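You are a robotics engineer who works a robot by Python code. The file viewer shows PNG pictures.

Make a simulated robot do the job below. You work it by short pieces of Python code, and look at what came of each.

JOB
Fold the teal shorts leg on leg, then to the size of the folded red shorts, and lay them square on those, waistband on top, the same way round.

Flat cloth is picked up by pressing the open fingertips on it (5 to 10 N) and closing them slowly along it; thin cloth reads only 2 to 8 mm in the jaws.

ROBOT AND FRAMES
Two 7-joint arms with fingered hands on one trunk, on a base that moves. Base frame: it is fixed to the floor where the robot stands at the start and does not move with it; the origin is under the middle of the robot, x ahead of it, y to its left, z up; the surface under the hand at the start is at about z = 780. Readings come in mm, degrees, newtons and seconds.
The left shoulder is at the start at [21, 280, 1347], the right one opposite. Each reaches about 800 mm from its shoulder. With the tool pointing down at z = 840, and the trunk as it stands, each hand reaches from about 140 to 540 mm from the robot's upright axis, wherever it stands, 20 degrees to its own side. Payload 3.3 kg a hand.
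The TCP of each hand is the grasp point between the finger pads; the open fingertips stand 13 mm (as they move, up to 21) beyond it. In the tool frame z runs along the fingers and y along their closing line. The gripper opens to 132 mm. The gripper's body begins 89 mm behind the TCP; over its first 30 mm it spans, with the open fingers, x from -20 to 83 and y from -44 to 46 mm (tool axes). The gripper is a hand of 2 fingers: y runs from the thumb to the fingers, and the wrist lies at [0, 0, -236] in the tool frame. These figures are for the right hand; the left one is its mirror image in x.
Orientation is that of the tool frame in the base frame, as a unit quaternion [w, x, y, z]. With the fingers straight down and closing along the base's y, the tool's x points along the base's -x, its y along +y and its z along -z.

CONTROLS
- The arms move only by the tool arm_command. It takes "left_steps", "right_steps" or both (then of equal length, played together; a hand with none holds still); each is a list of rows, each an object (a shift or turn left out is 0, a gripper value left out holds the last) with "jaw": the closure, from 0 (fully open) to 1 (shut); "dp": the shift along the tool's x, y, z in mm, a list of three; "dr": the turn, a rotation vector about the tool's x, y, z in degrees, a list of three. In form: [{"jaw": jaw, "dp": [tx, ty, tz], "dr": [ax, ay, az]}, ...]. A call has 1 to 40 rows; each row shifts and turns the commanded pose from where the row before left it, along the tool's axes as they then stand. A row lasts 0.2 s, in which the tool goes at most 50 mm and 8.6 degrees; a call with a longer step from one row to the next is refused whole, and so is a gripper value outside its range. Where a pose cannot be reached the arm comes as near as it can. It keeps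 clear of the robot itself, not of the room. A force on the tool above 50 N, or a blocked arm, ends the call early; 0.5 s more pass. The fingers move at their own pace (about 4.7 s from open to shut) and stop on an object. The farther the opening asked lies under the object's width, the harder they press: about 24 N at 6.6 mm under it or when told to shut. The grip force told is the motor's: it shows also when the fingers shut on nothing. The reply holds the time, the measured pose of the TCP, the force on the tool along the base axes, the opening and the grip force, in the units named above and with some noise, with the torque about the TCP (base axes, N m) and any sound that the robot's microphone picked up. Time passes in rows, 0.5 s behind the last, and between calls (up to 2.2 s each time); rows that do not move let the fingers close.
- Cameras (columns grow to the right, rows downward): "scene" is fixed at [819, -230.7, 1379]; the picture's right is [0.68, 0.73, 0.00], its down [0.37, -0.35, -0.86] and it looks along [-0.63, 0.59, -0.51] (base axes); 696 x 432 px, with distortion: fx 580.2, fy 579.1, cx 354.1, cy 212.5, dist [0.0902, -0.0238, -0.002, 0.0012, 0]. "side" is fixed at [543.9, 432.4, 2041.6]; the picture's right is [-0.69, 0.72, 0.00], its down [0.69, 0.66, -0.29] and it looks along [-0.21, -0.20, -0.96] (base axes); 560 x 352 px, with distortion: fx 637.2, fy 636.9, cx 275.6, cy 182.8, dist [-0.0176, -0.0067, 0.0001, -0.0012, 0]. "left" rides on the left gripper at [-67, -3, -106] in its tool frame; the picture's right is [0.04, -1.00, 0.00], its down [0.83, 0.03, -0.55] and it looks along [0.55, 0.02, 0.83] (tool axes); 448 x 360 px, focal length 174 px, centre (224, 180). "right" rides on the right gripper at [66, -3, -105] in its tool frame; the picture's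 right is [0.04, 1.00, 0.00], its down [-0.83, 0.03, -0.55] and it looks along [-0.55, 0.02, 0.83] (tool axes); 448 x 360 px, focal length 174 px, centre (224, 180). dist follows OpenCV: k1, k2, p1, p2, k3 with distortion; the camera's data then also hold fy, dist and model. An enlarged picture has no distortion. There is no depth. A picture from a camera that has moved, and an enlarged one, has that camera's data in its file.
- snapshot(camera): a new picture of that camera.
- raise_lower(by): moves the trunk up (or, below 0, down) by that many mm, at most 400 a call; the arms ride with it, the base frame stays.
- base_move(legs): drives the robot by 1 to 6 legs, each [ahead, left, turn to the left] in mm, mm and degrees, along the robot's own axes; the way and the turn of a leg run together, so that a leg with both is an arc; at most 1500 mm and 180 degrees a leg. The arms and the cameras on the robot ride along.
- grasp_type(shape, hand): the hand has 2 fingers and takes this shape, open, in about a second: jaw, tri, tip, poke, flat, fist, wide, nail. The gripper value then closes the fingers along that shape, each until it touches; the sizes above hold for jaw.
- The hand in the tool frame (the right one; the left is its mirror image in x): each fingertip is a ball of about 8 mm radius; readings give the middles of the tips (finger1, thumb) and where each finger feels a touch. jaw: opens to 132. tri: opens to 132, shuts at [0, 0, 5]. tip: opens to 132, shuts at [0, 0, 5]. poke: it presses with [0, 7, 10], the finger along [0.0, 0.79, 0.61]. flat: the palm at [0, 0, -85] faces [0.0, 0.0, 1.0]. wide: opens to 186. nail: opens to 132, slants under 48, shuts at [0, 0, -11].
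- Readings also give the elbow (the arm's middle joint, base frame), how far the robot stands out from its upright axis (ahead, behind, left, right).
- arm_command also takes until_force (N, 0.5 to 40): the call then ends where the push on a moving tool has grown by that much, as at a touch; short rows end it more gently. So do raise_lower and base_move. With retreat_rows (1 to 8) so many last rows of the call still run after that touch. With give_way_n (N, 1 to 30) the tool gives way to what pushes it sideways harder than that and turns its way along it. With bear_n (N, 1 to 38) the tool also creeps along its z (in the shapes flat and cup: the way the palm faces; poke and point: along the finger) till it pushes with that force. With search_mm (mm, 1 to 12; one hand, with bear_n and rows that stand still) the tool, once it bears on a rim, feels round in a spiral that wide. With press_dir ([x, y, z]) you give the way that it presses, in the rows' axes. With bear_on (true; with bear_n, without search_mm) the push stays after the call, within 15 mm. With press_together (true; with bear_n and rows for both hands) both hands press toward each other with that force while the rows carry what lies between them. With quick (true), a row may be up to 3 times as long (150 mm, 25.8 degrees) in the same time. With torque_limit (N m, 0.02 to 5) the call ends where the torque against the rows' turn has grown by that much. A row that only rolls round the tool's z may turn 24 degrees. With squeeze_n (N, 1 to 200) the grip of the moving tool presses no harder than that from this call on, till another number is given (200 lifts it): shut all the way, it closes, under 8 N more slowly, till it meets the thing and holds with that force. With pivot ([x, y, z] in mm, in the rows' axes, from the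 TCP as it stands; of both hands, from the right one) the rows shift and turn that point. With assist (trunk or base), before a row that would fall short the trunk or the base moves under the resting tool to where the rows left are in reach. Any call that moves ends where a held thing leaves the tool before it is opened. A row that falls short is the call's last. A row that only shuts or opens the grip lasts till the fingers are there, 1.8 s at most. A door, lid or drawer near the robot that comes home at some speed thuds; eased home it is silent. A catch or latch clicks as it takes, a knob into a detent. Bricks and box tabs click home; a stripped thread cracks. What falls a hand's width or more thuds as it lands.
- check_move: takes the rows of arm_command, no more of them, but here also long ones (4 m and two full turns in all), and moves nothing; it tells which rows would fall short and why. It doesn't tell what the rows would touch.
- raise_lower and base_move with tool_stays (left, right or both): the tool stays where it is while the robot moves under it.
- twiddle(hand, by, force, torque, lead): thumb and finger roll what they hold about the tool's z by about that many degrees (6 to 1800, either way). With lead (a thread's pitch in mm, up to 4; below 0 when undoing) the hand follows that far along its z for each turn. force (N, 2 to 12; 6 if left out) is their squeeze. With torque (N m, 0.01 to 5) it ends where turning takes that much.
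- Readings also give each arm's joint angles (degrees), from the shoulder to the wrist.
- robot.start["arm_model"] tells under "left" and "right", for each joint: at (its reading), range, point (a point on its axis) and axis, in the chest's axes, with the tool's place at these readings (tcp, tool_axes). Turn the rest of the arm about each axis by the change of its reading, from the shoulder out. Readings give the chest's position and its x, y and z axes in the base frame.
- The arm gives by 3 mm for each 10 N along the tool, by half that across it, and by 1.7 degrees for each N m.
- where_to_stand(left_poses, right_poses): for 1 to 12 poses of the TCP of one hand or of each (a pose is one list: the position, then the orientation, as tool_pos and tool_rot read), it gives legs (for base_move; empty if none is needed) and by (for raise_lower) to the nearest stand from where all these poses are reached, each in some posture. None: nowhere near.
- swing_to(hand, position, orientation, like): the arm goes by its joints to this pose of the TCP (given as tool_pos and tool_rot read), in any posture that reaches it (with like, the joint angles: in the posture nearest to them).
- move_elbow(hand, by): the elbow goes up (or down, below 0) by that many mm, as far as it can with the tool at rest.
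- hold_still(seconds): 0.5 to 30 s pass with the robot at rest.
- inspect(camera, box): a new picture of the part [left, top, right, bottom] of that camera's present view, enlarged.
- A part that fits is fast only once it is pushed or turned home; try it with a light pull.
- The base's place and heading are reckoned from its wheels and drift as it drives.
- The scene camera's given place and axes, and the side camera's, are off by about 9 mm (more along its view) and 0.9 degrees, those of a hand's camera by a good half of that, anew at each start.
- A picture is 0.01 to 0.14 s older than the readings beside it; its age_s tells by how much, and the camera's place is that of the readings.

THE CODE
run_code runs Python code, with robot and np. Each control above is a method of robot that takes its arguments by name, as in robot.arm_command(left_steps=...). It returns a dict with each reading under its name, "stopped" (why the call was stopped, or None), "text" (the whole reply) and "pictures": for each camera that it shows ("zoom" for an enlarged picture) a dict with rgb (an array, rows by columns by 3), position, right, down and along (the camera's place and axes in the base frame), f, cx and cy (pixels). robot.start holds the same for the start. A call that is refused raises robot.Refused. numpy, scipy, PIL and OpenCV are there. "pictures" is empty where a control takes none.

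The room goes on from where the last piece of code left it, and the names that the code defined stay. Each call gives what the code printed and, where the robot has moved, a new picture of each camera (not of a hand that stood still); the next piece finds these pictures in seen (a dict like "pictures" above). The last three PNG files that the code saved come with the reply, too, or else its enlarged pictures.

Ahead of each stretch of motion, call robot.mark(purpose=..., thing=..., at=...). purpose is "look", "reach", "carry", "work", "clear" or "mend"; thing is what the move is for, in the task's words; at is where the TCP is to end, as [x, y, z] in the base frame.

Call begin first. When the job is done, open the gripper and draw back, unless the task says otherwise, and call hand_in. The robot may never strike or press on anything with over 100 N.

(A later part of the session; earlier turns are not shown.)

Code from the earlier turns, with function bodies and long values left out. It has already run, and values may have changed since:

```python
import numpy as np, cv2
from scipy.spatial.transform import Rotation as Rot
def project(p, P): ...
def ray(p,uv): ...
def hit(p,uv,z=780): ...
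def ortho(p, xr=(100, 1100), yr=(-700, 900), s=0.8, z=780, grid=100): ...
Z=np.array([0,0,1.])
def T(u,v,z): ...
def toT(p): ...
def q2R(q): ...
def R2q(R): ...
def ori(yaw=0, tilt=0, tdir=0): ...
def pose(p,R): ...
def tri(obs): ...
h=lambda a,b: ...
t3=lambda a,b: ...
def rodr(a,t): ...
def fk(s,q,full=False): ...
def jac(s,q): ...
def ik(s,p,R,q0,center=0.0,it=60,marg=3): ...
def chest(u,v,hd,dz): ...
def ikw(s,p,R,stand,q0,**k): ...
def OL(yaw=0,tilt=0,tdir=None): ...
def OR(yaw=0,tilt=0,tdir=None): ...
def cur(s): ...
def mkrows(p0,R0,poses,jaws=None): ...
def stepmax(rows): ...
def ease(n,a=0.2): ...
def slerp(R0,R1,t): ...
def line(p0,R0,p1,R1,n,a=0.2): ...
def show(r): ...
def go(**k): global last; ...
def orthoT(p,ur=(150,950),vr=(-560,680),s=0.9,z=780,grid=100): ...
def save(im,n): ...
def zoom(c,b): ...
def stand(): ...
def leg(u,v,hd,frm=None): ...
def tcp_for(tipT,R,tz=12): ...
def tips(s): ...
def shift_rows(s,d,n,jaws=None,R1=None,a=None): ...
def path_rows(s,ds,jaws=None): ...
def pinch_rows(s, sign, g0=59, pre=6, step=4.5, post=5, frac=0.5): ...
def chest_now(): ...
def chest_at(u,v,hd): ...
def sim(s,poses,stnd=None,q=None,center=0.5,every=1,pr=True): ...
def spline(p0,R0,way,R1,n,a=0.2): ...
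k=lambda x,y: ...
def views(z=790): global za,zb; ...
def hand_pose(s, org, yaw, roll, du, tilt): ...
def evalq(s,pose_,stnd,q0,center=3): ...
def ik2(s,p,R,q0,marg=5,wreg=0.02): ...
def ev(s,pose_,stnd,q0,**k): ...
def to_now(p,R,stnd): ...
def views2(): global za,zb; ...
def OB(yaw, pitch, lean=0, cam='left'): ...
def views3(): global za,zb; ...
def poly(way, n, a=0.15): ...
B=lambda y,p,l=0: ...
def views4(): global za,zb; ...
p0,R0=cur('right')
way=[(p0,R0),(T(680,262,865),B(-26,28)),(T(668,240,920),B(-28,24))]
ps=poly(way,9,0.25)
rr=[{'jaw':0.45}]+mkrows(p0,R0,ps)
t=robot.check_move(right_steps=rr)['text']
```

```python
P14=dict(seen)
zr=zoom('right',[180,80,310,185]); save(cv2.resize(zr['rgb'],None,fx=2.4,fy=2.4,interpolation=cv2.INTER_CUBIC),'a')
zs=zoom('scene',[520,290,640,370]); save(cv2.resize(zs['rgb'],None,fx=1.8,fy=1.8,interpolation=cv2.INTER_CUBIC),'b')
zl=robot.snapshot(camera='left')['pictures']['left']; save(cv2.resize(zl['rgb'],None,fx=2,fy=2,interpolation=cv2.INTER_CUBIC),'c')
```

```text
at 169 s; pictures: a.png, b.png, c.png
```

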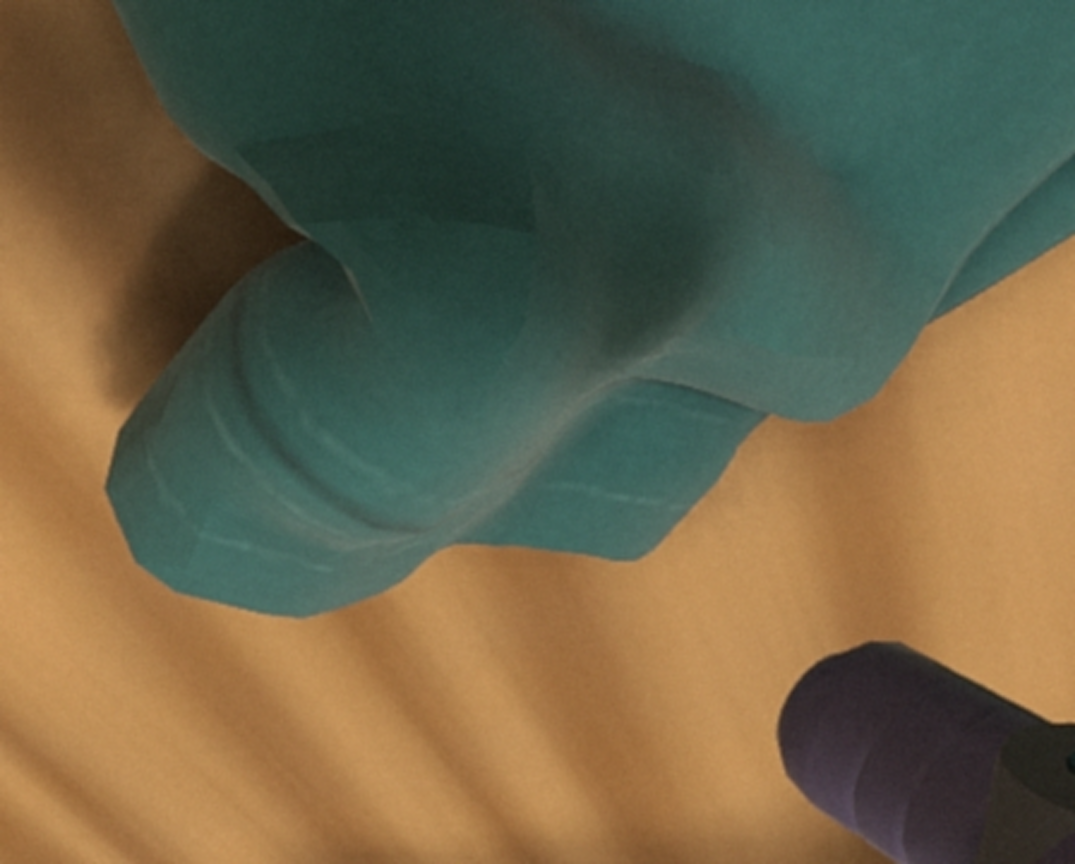

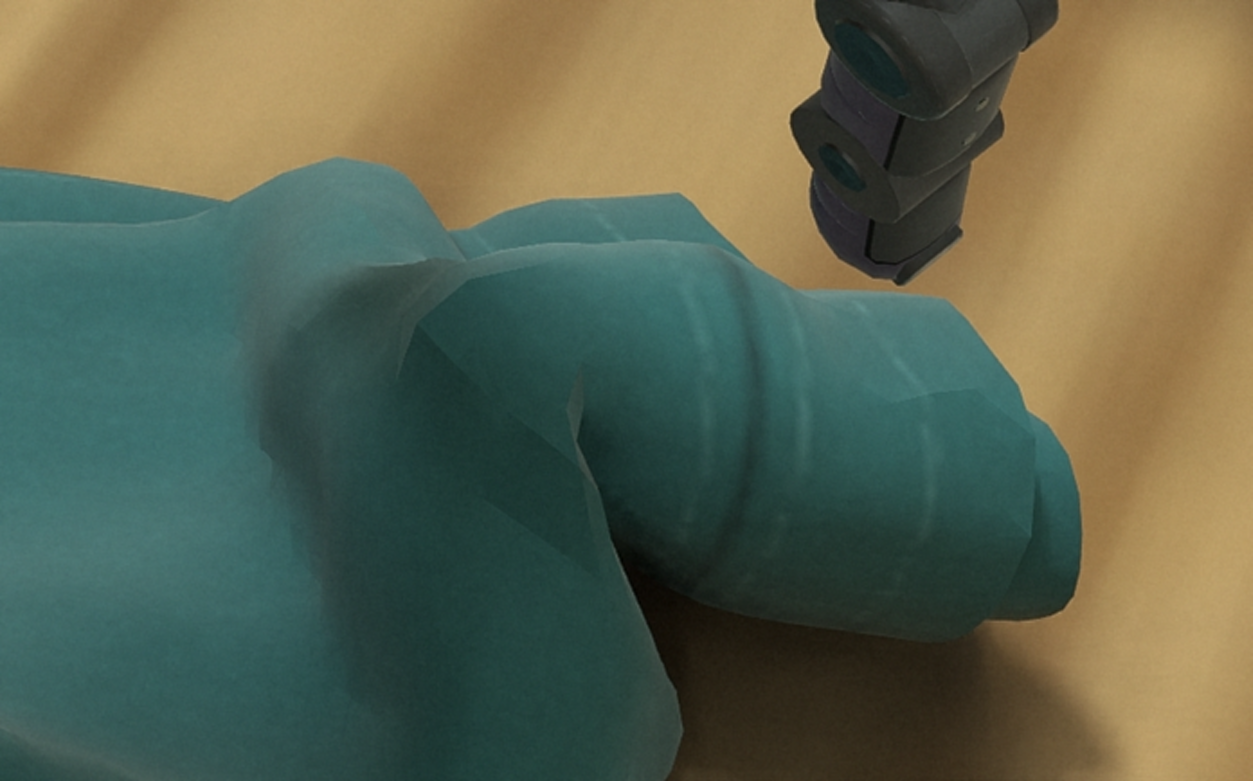

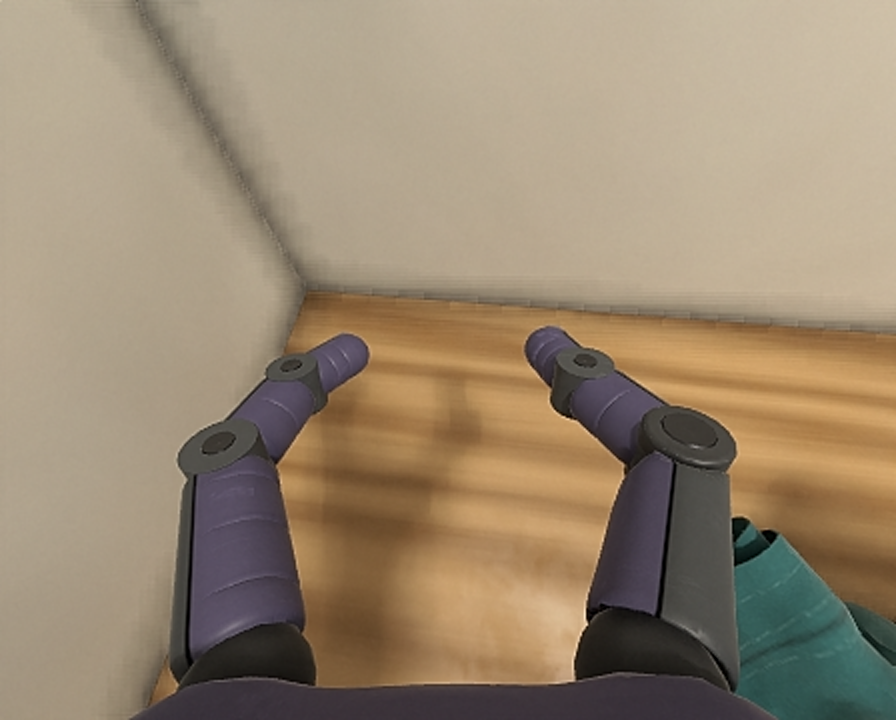

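```python
pl,Rl=cur('left'); pr,Rr=cur('right')
bL=line(pl,Rl,T(690,385,880),OL(-28,38),10)
bR=line(pr,Rr,T(650,150,925),B(-35,24),10)
sim('left',bL,every=5); sim('right',bR,every=10)
rl=mkrows(pl,Rl,bL,[0.5]*10); rr=mkrows(pr,Rr,bR)
t=robot.check_move(left_steps=rl,right_steps=rr)['text'];print(t,stepmax(rl))
if 'short' not in t:
    robot.mark(purpose='reach',thing='near corners of the teal waistband',at=[float(a) for a in T(660,340,795)])
    r=go(left_steps=rl,right_steps=rr)
    zl=zoom('left',[180,90,400,300]); save(cv2.resize(zl['rgb'],None,fx=2.4,fy=2.4,interpolation=cv2.INTER_CUBIC),'a')
    save(orthoT(zl,(540,790),(200,450),3.5,800,50),'b')
```

```text
left 0 [755. 472. 957.] [ 111.    8. -119.   55.  -31.  -13. -137.] err 0 0 elb [ 303.  512. 1138.] wr [ 549.  450. 1071.]
  left 5 [716. 420. 911.] [ 112.    9. -119.   56.  -32.    8. -150.] err 0 0 elb [ 301.  517. 1140.] wr [ 547.  458. 1071.]
  left 9 [690. 385. 880.] [ 111.    3. -124.   47.  -32.   27. -158.] err 0 0 elb [ 311.  491. 1132.] wr [ 562.  453. 1066.]
  right 0 [666. 235. 919.] [ 119.    1. -116.   50.  -59.   32.   16.] err 0 0 elb [ 451.  -21. 1176.] wr [ 619.  151. 1135.]
  right 9 [650. 150. 925.] [ 122.   21. -106.   77.  -66.   18.   23.] err 0 0 elb [ 465. -123. 1186.] wr [ 595.   71. 1141.]
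every row is in reach
left fingertips at the last pose, as now bent (base frame): [[612.0, 551.0, 875.0], [591.0, 479.0, 876.0]]
right fingertips at the last pose, as now bent (base frame): [[567.0, 297.0, 921.0], [649.0, 261.0, 921.0]] (np.float64(16.2), np.float64(5.0))
stopped None t 172.4
left T [690.5 384.4 880. ] F [0.5, 0.1, 0.4] gap 66.0 gf 0.0 q [111.8, 3.1, -125.0, 49.5, -31.4, 26.2, -156.2] elbowT [ 307.  494. 1138.]
right T [650.3 150.1 925.8] F [-0.3, -0.1, -0.1] gap 77.1 gf 0.0 q [125.1, 21.3, -112.0, 80.0, -61.2, 20.5, 26.7] elbowT [ 456. -123. 1200.]
stand [ 79.9 140.3] 17.0 chest z 1066.7 out [700.0, 280.0, 350.0, 440.0]
at 172 s; pictures: scene, right, left, side, a.png, b.png
```

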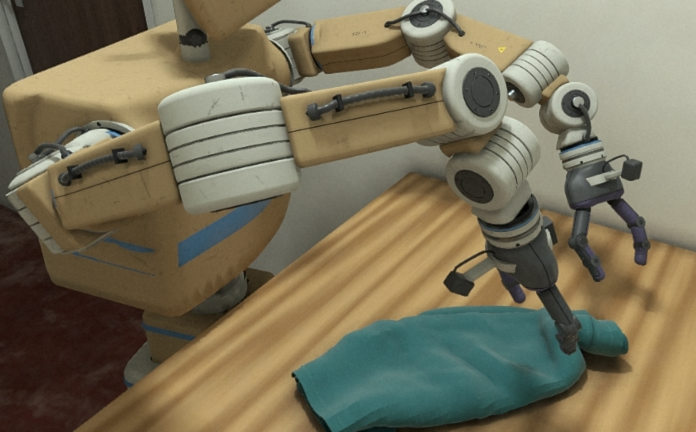

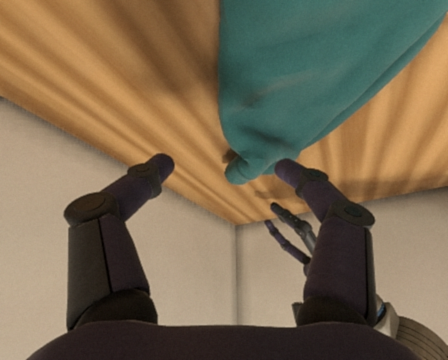

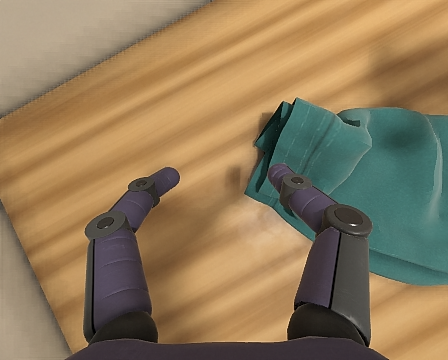

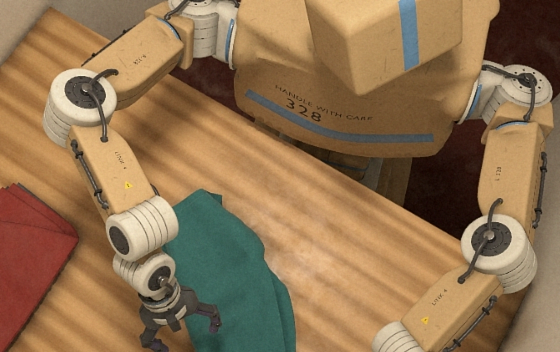

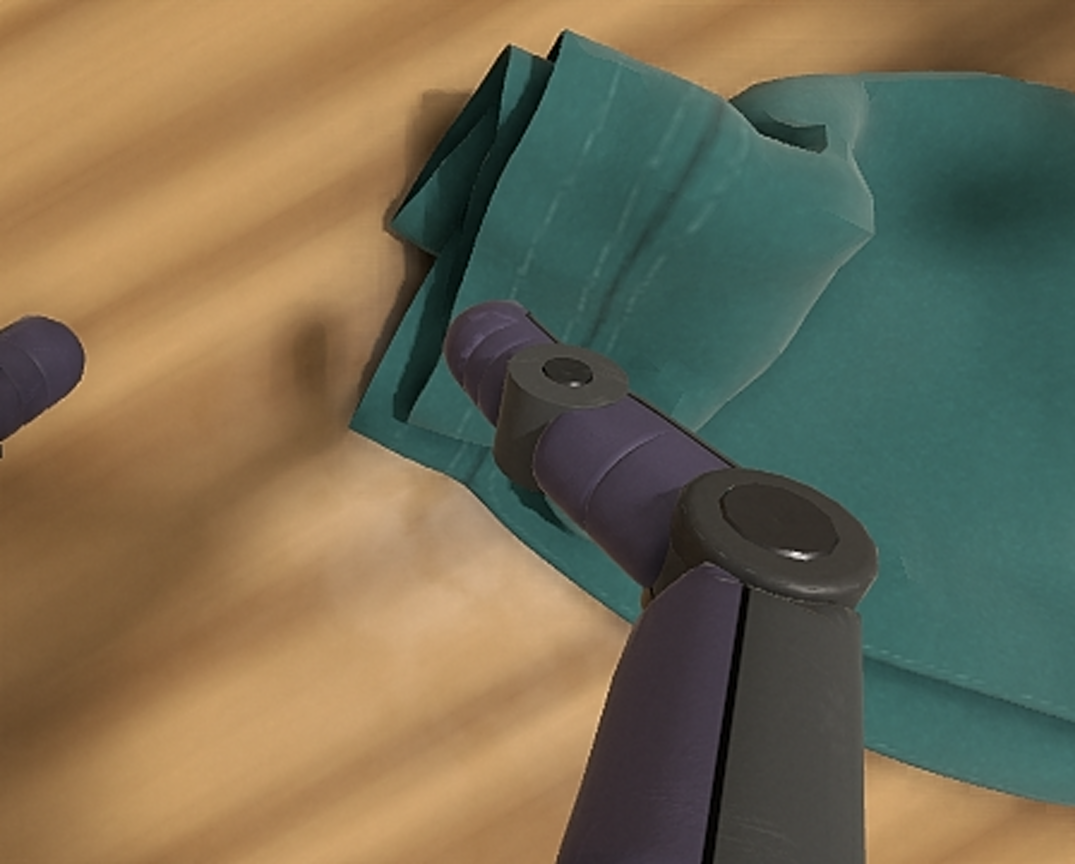

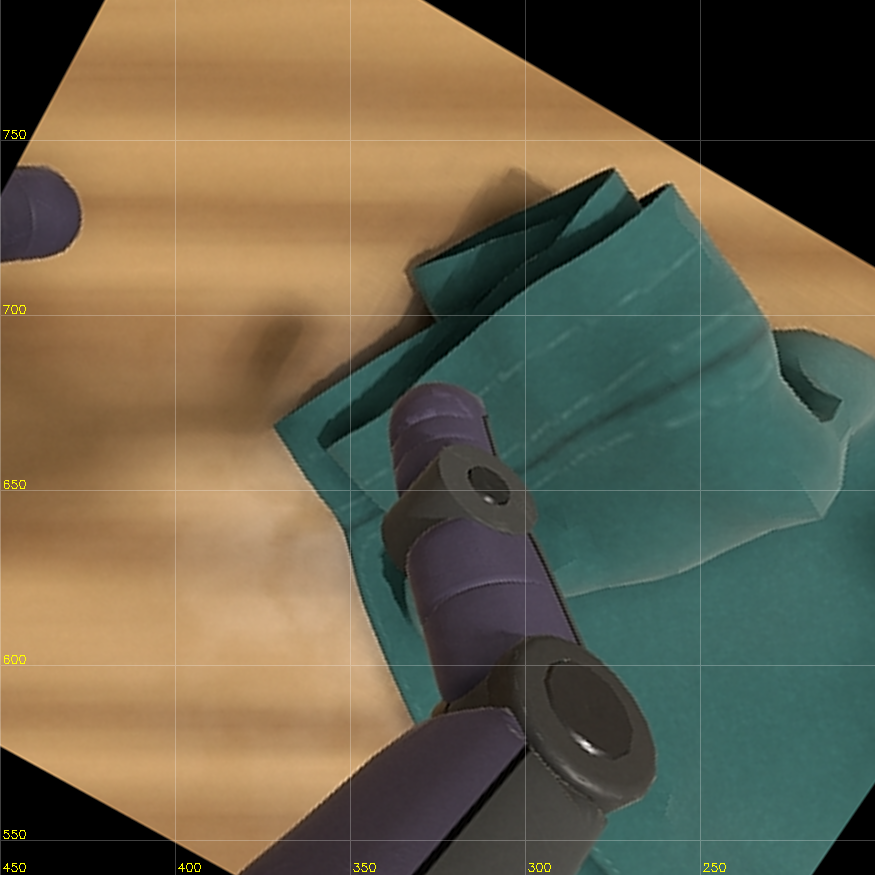

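```python
Rg=OL(35,33); ctr=T(661.7,340.4,0); g=ctr-Rg[:,2]*5; g[2]=828
pl,Rl=cur('left')
ps=poly([(pl,Rl),(T(668,352,880),OL(18,34)),(g+Z*25,Rg),(g,Rg)],14,0.2)
sim('left',ps,every=4)
rl=mkrows(pl,Rl,ps,[1-48/132]*14); t=robot.check_move(left_steps=rl)['text'];print(t,stepmax(rl))
if 'short' not in t and stepmax(rl)[1]<8.6:
    r=go(left_steps=rl)
    p0,R0=cur('left')
    r=go(left_steps=mkrows(p0,R0,[(g-Z*3*i,Rg) for i in range(1,14)]),until_force=4)
    print(tips('left'),r['left_fingertips'],toT(r['left_ft_torque']).round(3))
    zl=zoom('left',[140,100,320,250]); save(cv2.resize(zl['rgb'],None,fx=2.4,fy=2.4,interpolation=cv2.INTER_CUBIC),'a')
```

```text
left 0 [689. 382. 881.] [ 112.    3. -125.   50.  -33.   24. -154.] err 0 0 elb [ 310.  489. 1138.] wr [ 558.  443. 1068.]
  left 4 [672. 357. 883.] [ 114.  -11. -118.   48.  -57.    7. -122.] err 0 0 elb [ 317.  417. 1146.] wr [ 539.  336. 1077.]
  left 8 [660. 340. 860.] [  86.  -20.  -37.   28.  -55.  -77. -166.] err 1 0 elb [ 326.  384. 1050.] wr [ 548.  275. 1057.]
  left 12 [659. 339. 831.] [  82.  -20.  -40.   30.  -49.  -78. -166.] err 3 1 elb [ 323.  382. 1028.] wr [ 548.  268. 1028.]
  left 13 [659. 339. 828.] [  82.  -20.  -41.   30.  -48.  -78. -166.] err 3 1 elb [ 323.  382. 1028.] wr [ 549.  268. 1025.]
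left hand would fall short: row 6, 8, 9, 10, 11, 12, 13, 14 (row 6: the arm would meet the robot's body; short by 3.0 mm and 4.0 degrees; no clear posture reaches the last pose from here; it does with the base 100.0 mm ahead and 0.0 to the left; it does with the tool turned by [-9.0, -9.0, -8.0] degrees about the base axes; with assist the robot looks for a place from which the rows are in reach)
left fingertips at the last pose, as now bent (base frame): [[550.0, 496.0, 823.0], [609.0, 439.0, 824.0]] (np.float64(8.7), np.float64(9.3))
at 172 s; pictures: scene, side
```

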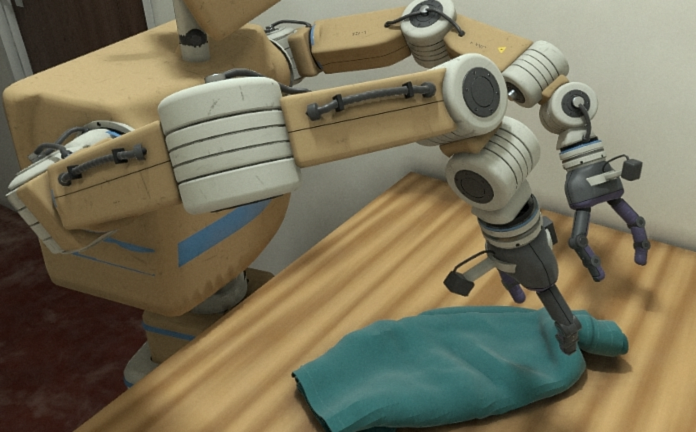

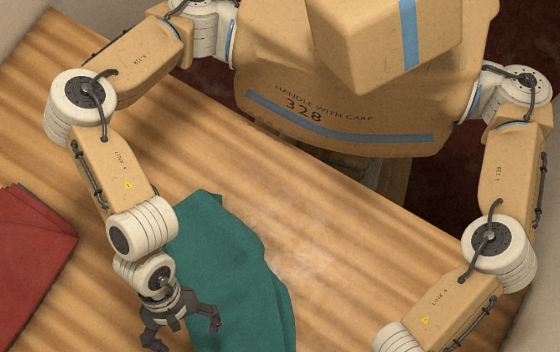

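```python
S5=(88,70,14)
ph,Rh=to_now(g+Z*62,Rg,S5); print(toT(ph))
pl,Rl=cur('left'); ps=line(pl,Rl,ph,Rh,11,0.15)
sim('left',ps,every=5)
rl=mkrows(pl,Rl,ps,[1-48/132]*11)
p2,R2=to_now(g-Z*35,Rg,S5)
t=robot.check_move(left_steps=rl+mkrows(ph,Rh,line(ph,Rh,p2,R2,5)))['text'];print(t,stepmax(rl))
if 'short' not in t and stepmax(rl)[1]<8.6:
    r=go(left_steps=rl)
    last=robot.base_move(legs=[leg(*S5)]); show(last)
    zl=zoom('left',[120,70,360,270]); save(cv2.resize(zl['rgb'],None,fx=2.4,fy=2.4,interpolation=cv2.INTER_CUBIC),'a')
    save(orthoT(zl,(540,790),(200,450),3.5,795,50),'b')
```

```text
[636.50579961 438.62587104 890.0289396 ]
  left 0 [688. 387. 880.] [ 112.    3. -125.   50.  -33.   24. -154.] err 0 0 elb [ 309.  493. 1138.] wr [ 557.  448. 1067.]
  left 5 [661. 414. 886.] [ 115.    2. -117.   61.  -55.    3. -124.] err 0 0 elb [ 306.  480. 1158.] wr [ 526.  397. 1079.]
  left 10 [637. 439. 890.] [ 113.  -13. -118.   40.  -74.    5. -106.] err 0 0 elb [ 318.  409. 1144.] wr [ 535.  359. 1088.]
every row is in reach
left fingertips at the last pose, as now bent (base frame): [[506.0, 588.0, 788.0], [568.0, 534.0, 789.0]] (np.float64(7.8), np.float64(6.7))
stopped None t 175.6
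left T [635.9 439.7 890.4] F [0.2, -0.1, 0.0] gap 47.4 gf 0.1 q [115.3, -11.8, -119.7, 44.6, -72.6, 5.7, -101.8] elbowT [ 312.  417. 1153.]
right T [650.4 149.6 925.6] F [-0.4, -0.2, 0.0] gap 77.1 gf 0.1 q [125.1, 21.3, -112.0, 80.0, -61.1, 20.5, 26.7] elbowT [ 457. -123. 1200.]
stand [ 79.9 140.3] 17.0 chest z 1066.7 out [650.0, 280.0, 340.0, 440.0]
stopped None t 177.2
left T [660.1 340.5 889.8] F [0.4, -0.3, 0.3] gap 47.4 gf 0.1 q [115.1, -12.1, -120.0, 43.7, -72.6, 6.2, -102.2] elbowT [ 336.  332. 1152.]
right T [658.6  49.6 925.6] F [-0.4, -0.2, -0.1] gap 77.1 gf 0.0 q [125.1, 21.3, -112.0, 79.9, -61.1, 20.5, 26.7] elbowT [ 450. -213. 1200.]
stand [84.2 69. ] 13.8 chest z 1066.7 out [650.0, 280.0, 340.0, 440.0]
at 177 s; pictures: scene, right, left, side, a.png, b.png
```

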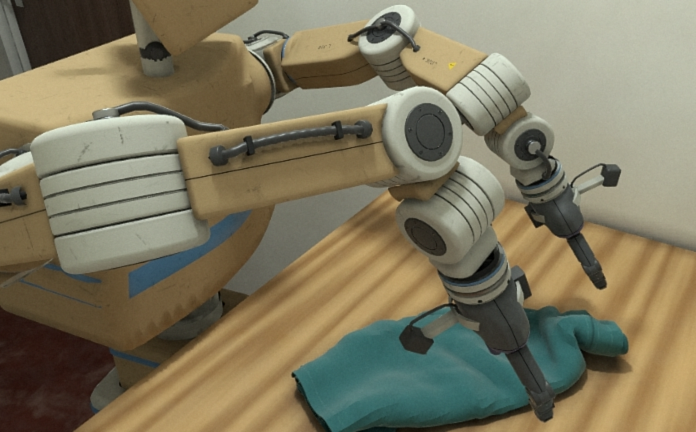

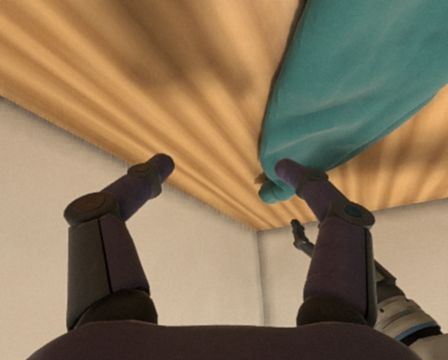

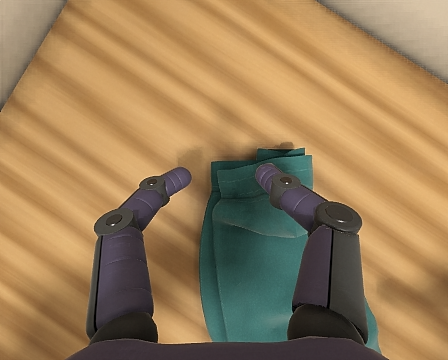

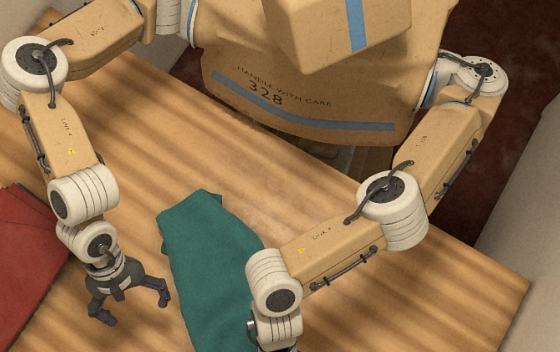

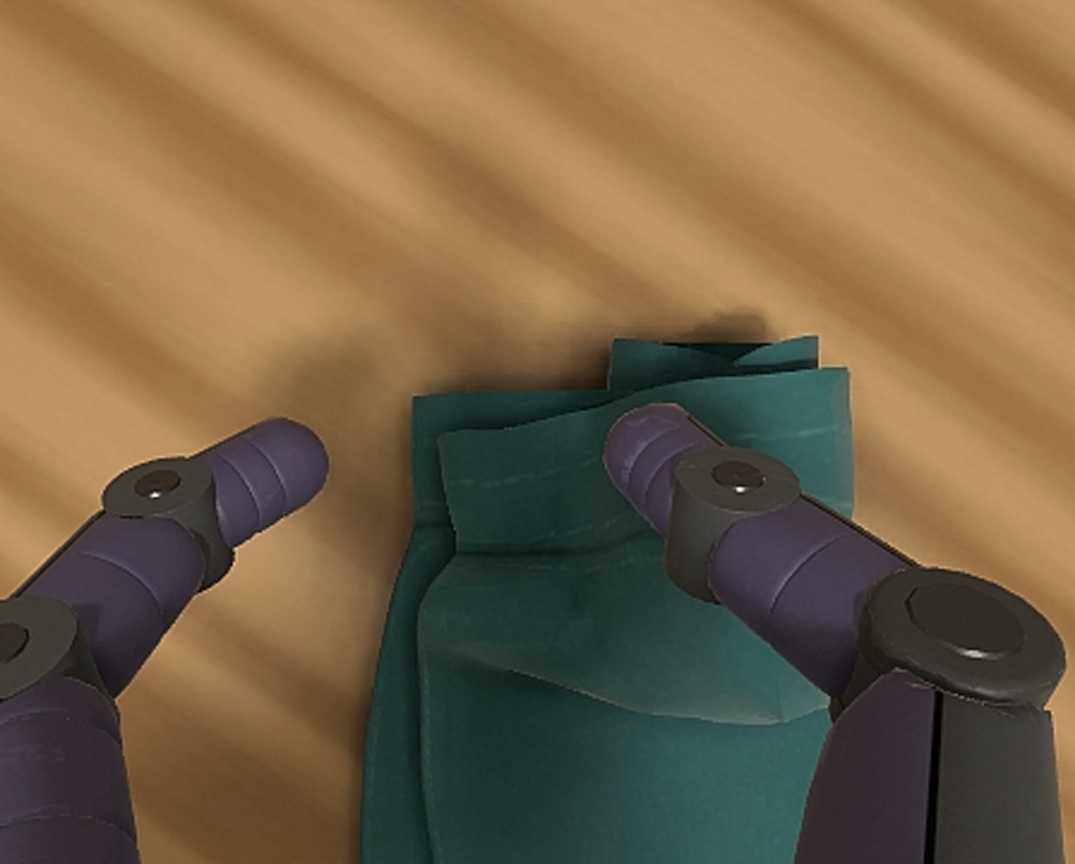

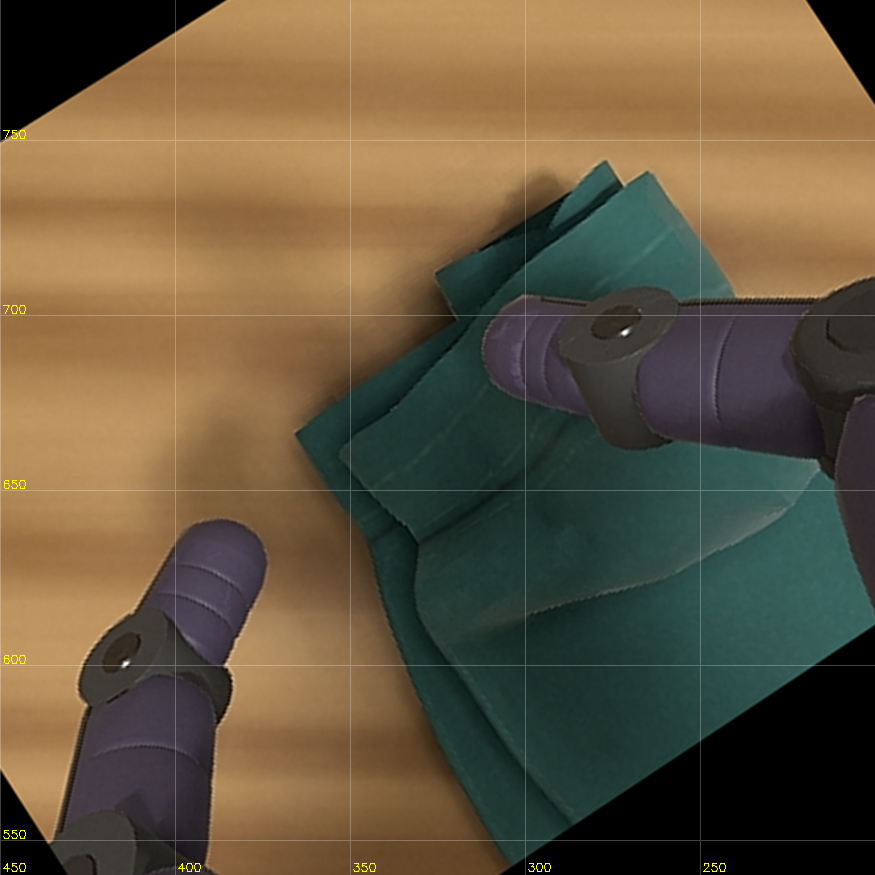

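```python
ctr=T(657.7,335.9,0); g=ctr-Rg[:,2]*5; g[2]=828
pl,Rl=cur('left')
r=go(left_steps=mkrows(pl,Rl,line(pl,Rl,g,Rg,6,0.25)))
p0,R0=cur('left')
r=go(left_steps=mkrows(p0,R0,[(g-Z*3*i,Rg) for i in range(1,15)]),until_force=4)
print(tips('left'),r['left_fingertips'],toT(r['left_ft_torque']).round(3))
zl=zoom('left',[140,100,320,250]); save(cv2.resize(zl['rgb'],None,fx=2.4,fy=2.4,interpolation=cv2.INTER_CUBIC),'a')
zs=zoom('scene',[520,270,660,380]); save(cv2.resize(zs['rgb'],None,fx=1.6,fy=1.6,interpolation=cv2.INTER_CUBIC),'b')
```

```text
stopped None t 178.9
left T [655.  333.9 828. ] F [0.2, -0.1, -0.1] gap 47.4 gf 0.1 q [108.7, -11.0, -120.4, 48.8, -68.8, -1.0, -96.9] elbowT [ 343.  340. 1122.]
right T [658.5  49.4 925.7] F [-0.3, -0.2, -0.2] gap 77.1 gf 0.0 q [125.1, 21.3, -112.0, 80.0, -61.2, 20.4, 26.7] elbowT [ 450. -213. 1200.]
stand [84.2 69.1] 13.8 chest z 1066.7 out [640.0, 280.0, 340.0, 440.0]
stopped stopped in row 10 (left hand): the force on the tool changed by as much as was asked; the commanded pose now lies on the row's line, as far along as the tool got t 181.4
left T [656.1 334.9 804.5] F [0.5, -0.3, 2.6] gap 47.7 gf 0.1 q [105.6, -11.5, -121.7, 47.2, -66.9, -2.1, -96.8] elbowT [ 346.  338. 1106.]
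right T [658.5  49.4 925.4] F [-0.4, -0.3, -0.2] gap 77.1 gf 0.0 q [125.0, 21.3, -112.0, 79.9, -61.1, 20.5, 26.6] elbowT [ 450. -213. 1200.]
stand [84.2 69. ] 13.8 chest z 1066.7 out [640.0, 280.0, 340.0, 440.0]
[[639.3 362.8 800.6]
 [676.9 310.3 800.6]] [[0.2, 32.5, 4.5], [-0.2, -32.1, 4.8]] [-0.01   0.002  0.05 ]
at 181 s; pictures: scene, left, side, a.png, b.png
```

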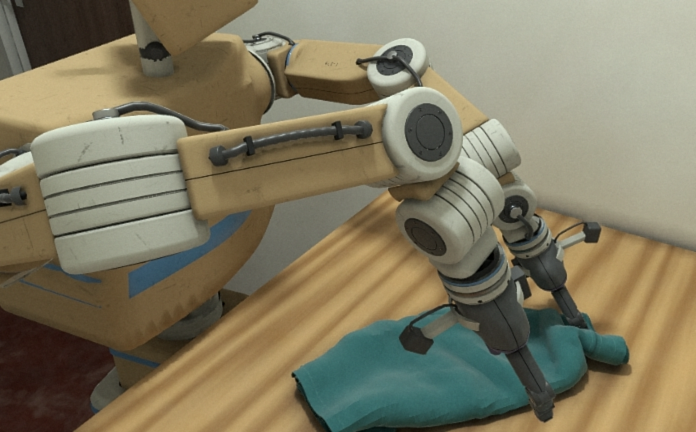

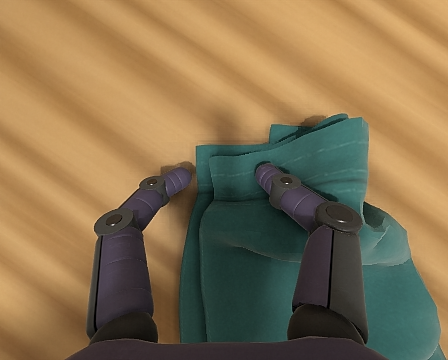

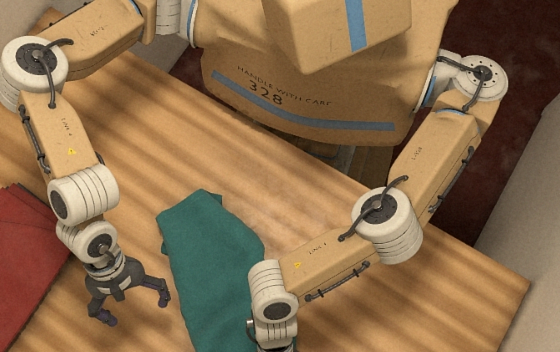

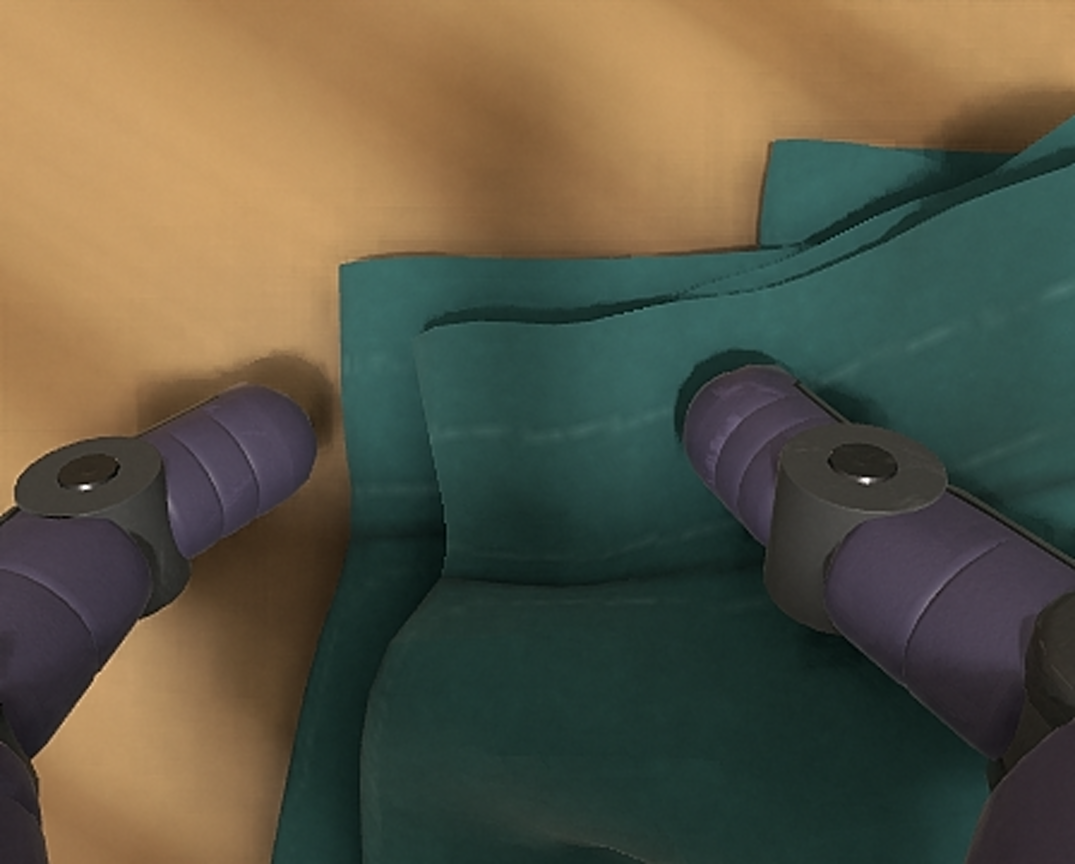

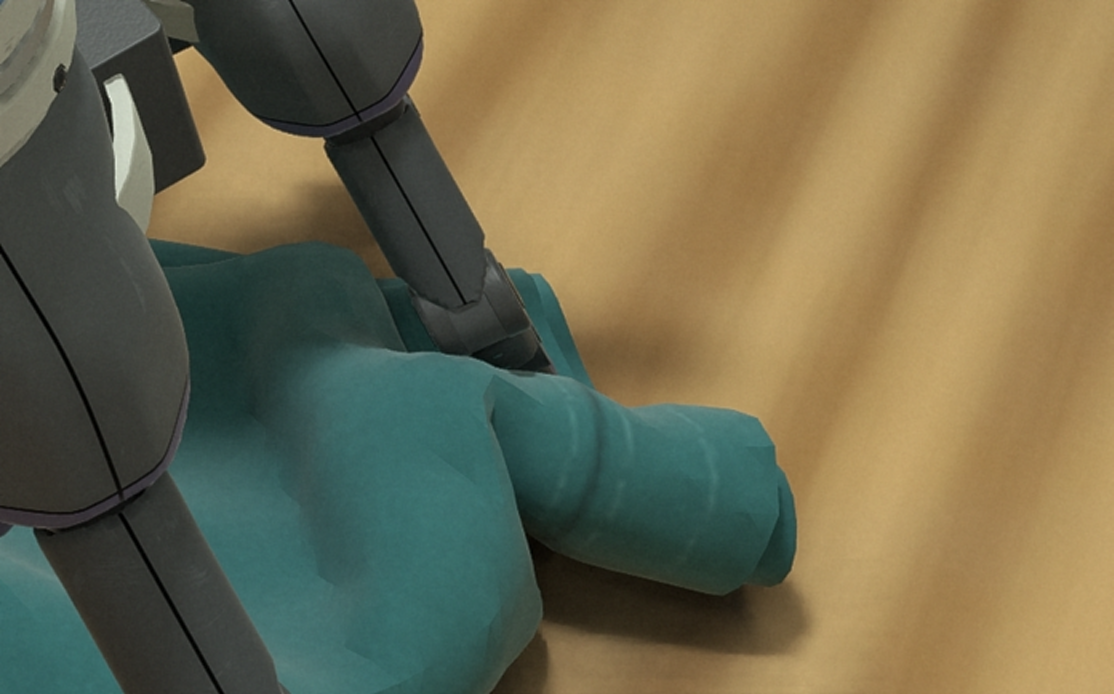

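```python
def pose_from_tips(I,O,Rref,sgn,tz=4.7):
    # I,O: tip centres (base frame); sgn=+1 if O is on the tool's +y side
    y=(O-I)/np.linalg.norm(O-I)*sgn; y0=Rref[:,1]
    ax=np.cross(y0,y); Rr=Rot.from_rotvec(ax/max(np.linalg.norm(ax),1e-9)*np.arcsin(min(1,np.linalg.norm(ax)))).as_matrix()@Rref
    return (I+O)/2-Rr[:,2]*tz,Rr,np.linalg.norm(O-I)-16.5
p0,R0=cur('left'); I0=T(676.9,310.3,800.6); e=T(-0.57,0.82,0); e/=np.linalg.norm(e)
ps=[];jw=[]
for zo in (796,792,789,787.5):
    I=I0.copy(); I[2]=800.6-(800-zo)*0.2; O=I+e*np.sqrt(64.4**2-(I[2]-zo)**2); O[2]=zo
    p,R,gp=pose_from_tips(I,O,R0,+1); ps.append((p,R)); jw.append(None)
for i,dist in enumerate((59.5,55,50.5,46,41.5,37,33,29)):
    f=(i+1)/8; I=I0+e*8*f; I[2]=798-4*f; zo=787.5
    O=I+e*np.sqrt(dist**2-(I[2]-zo)**2); O[2]=zo
    p,R,gp=pose_from_tips(I,O,R0,+1); ps.append((p,R)); jw.append(1-gp/132)
ps+= [(ps[-1][0]-e*2+Z*1,ps[-1][1])]*4; jw+=[1.0,None,None,None]
rl=mkrows(p0,R0,ps,jw); t=robot.check_move(left_steps=rl)['text'];print(t,stepmax(rl))
if 'short' not in t:
    robot.mark(purpose='work',thing='near corners of the teal waistband (pinch)',at=[float(a) for a in ps[-1][0]])
    r=go(left_steps=rl)
    print(tips('left'),r['left_fingertips'])
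    zl=zoom('left',[140,100,320,250]); save(cv2.resize(zl['rgb'],None,fx=2.4,fy=2.4,interpolation=cv2.INTER_CUBIC),'a')
```

```text
every row is in reach
left fingertips at the last pose, as now bent (base frame): [[564.0, 475.0, 784.0], [609.0, 432.0, 798.0]] (np.float64(2.7), np.float64(3.3))
stopped None t 184.7
left T [661.6 326.1 795.5] F [-0.8, 0.9, 2.7] gap 12.9 gf 23.4 q [105.1, 1.0, -116.0, 64.9, -57.3, -12.2, -89.3] elbowT [ 342.  401. 1108.]
right T [658.4  49.7 925.7] F [-0.6, 0.0, -0.2] gap 77.1 gf 0.0 q [125.0, 21.3, -112.0, 79.9, -61.1, 20.5, 26.6] elbowT [ 450. -213. 1200.]
stand [84.2 69. ] 13.8 chest z 1066.7 out [640.0, 280.0, 340.0, 440.0]
[[659.3 331.9 792. ]
 [668.9 317.6 796. ]] [[-0.1, 6.7, 2.5], [0.1, -11.0, 2.3]]
at 185 s; pictures: scene, left, side, a.png
```

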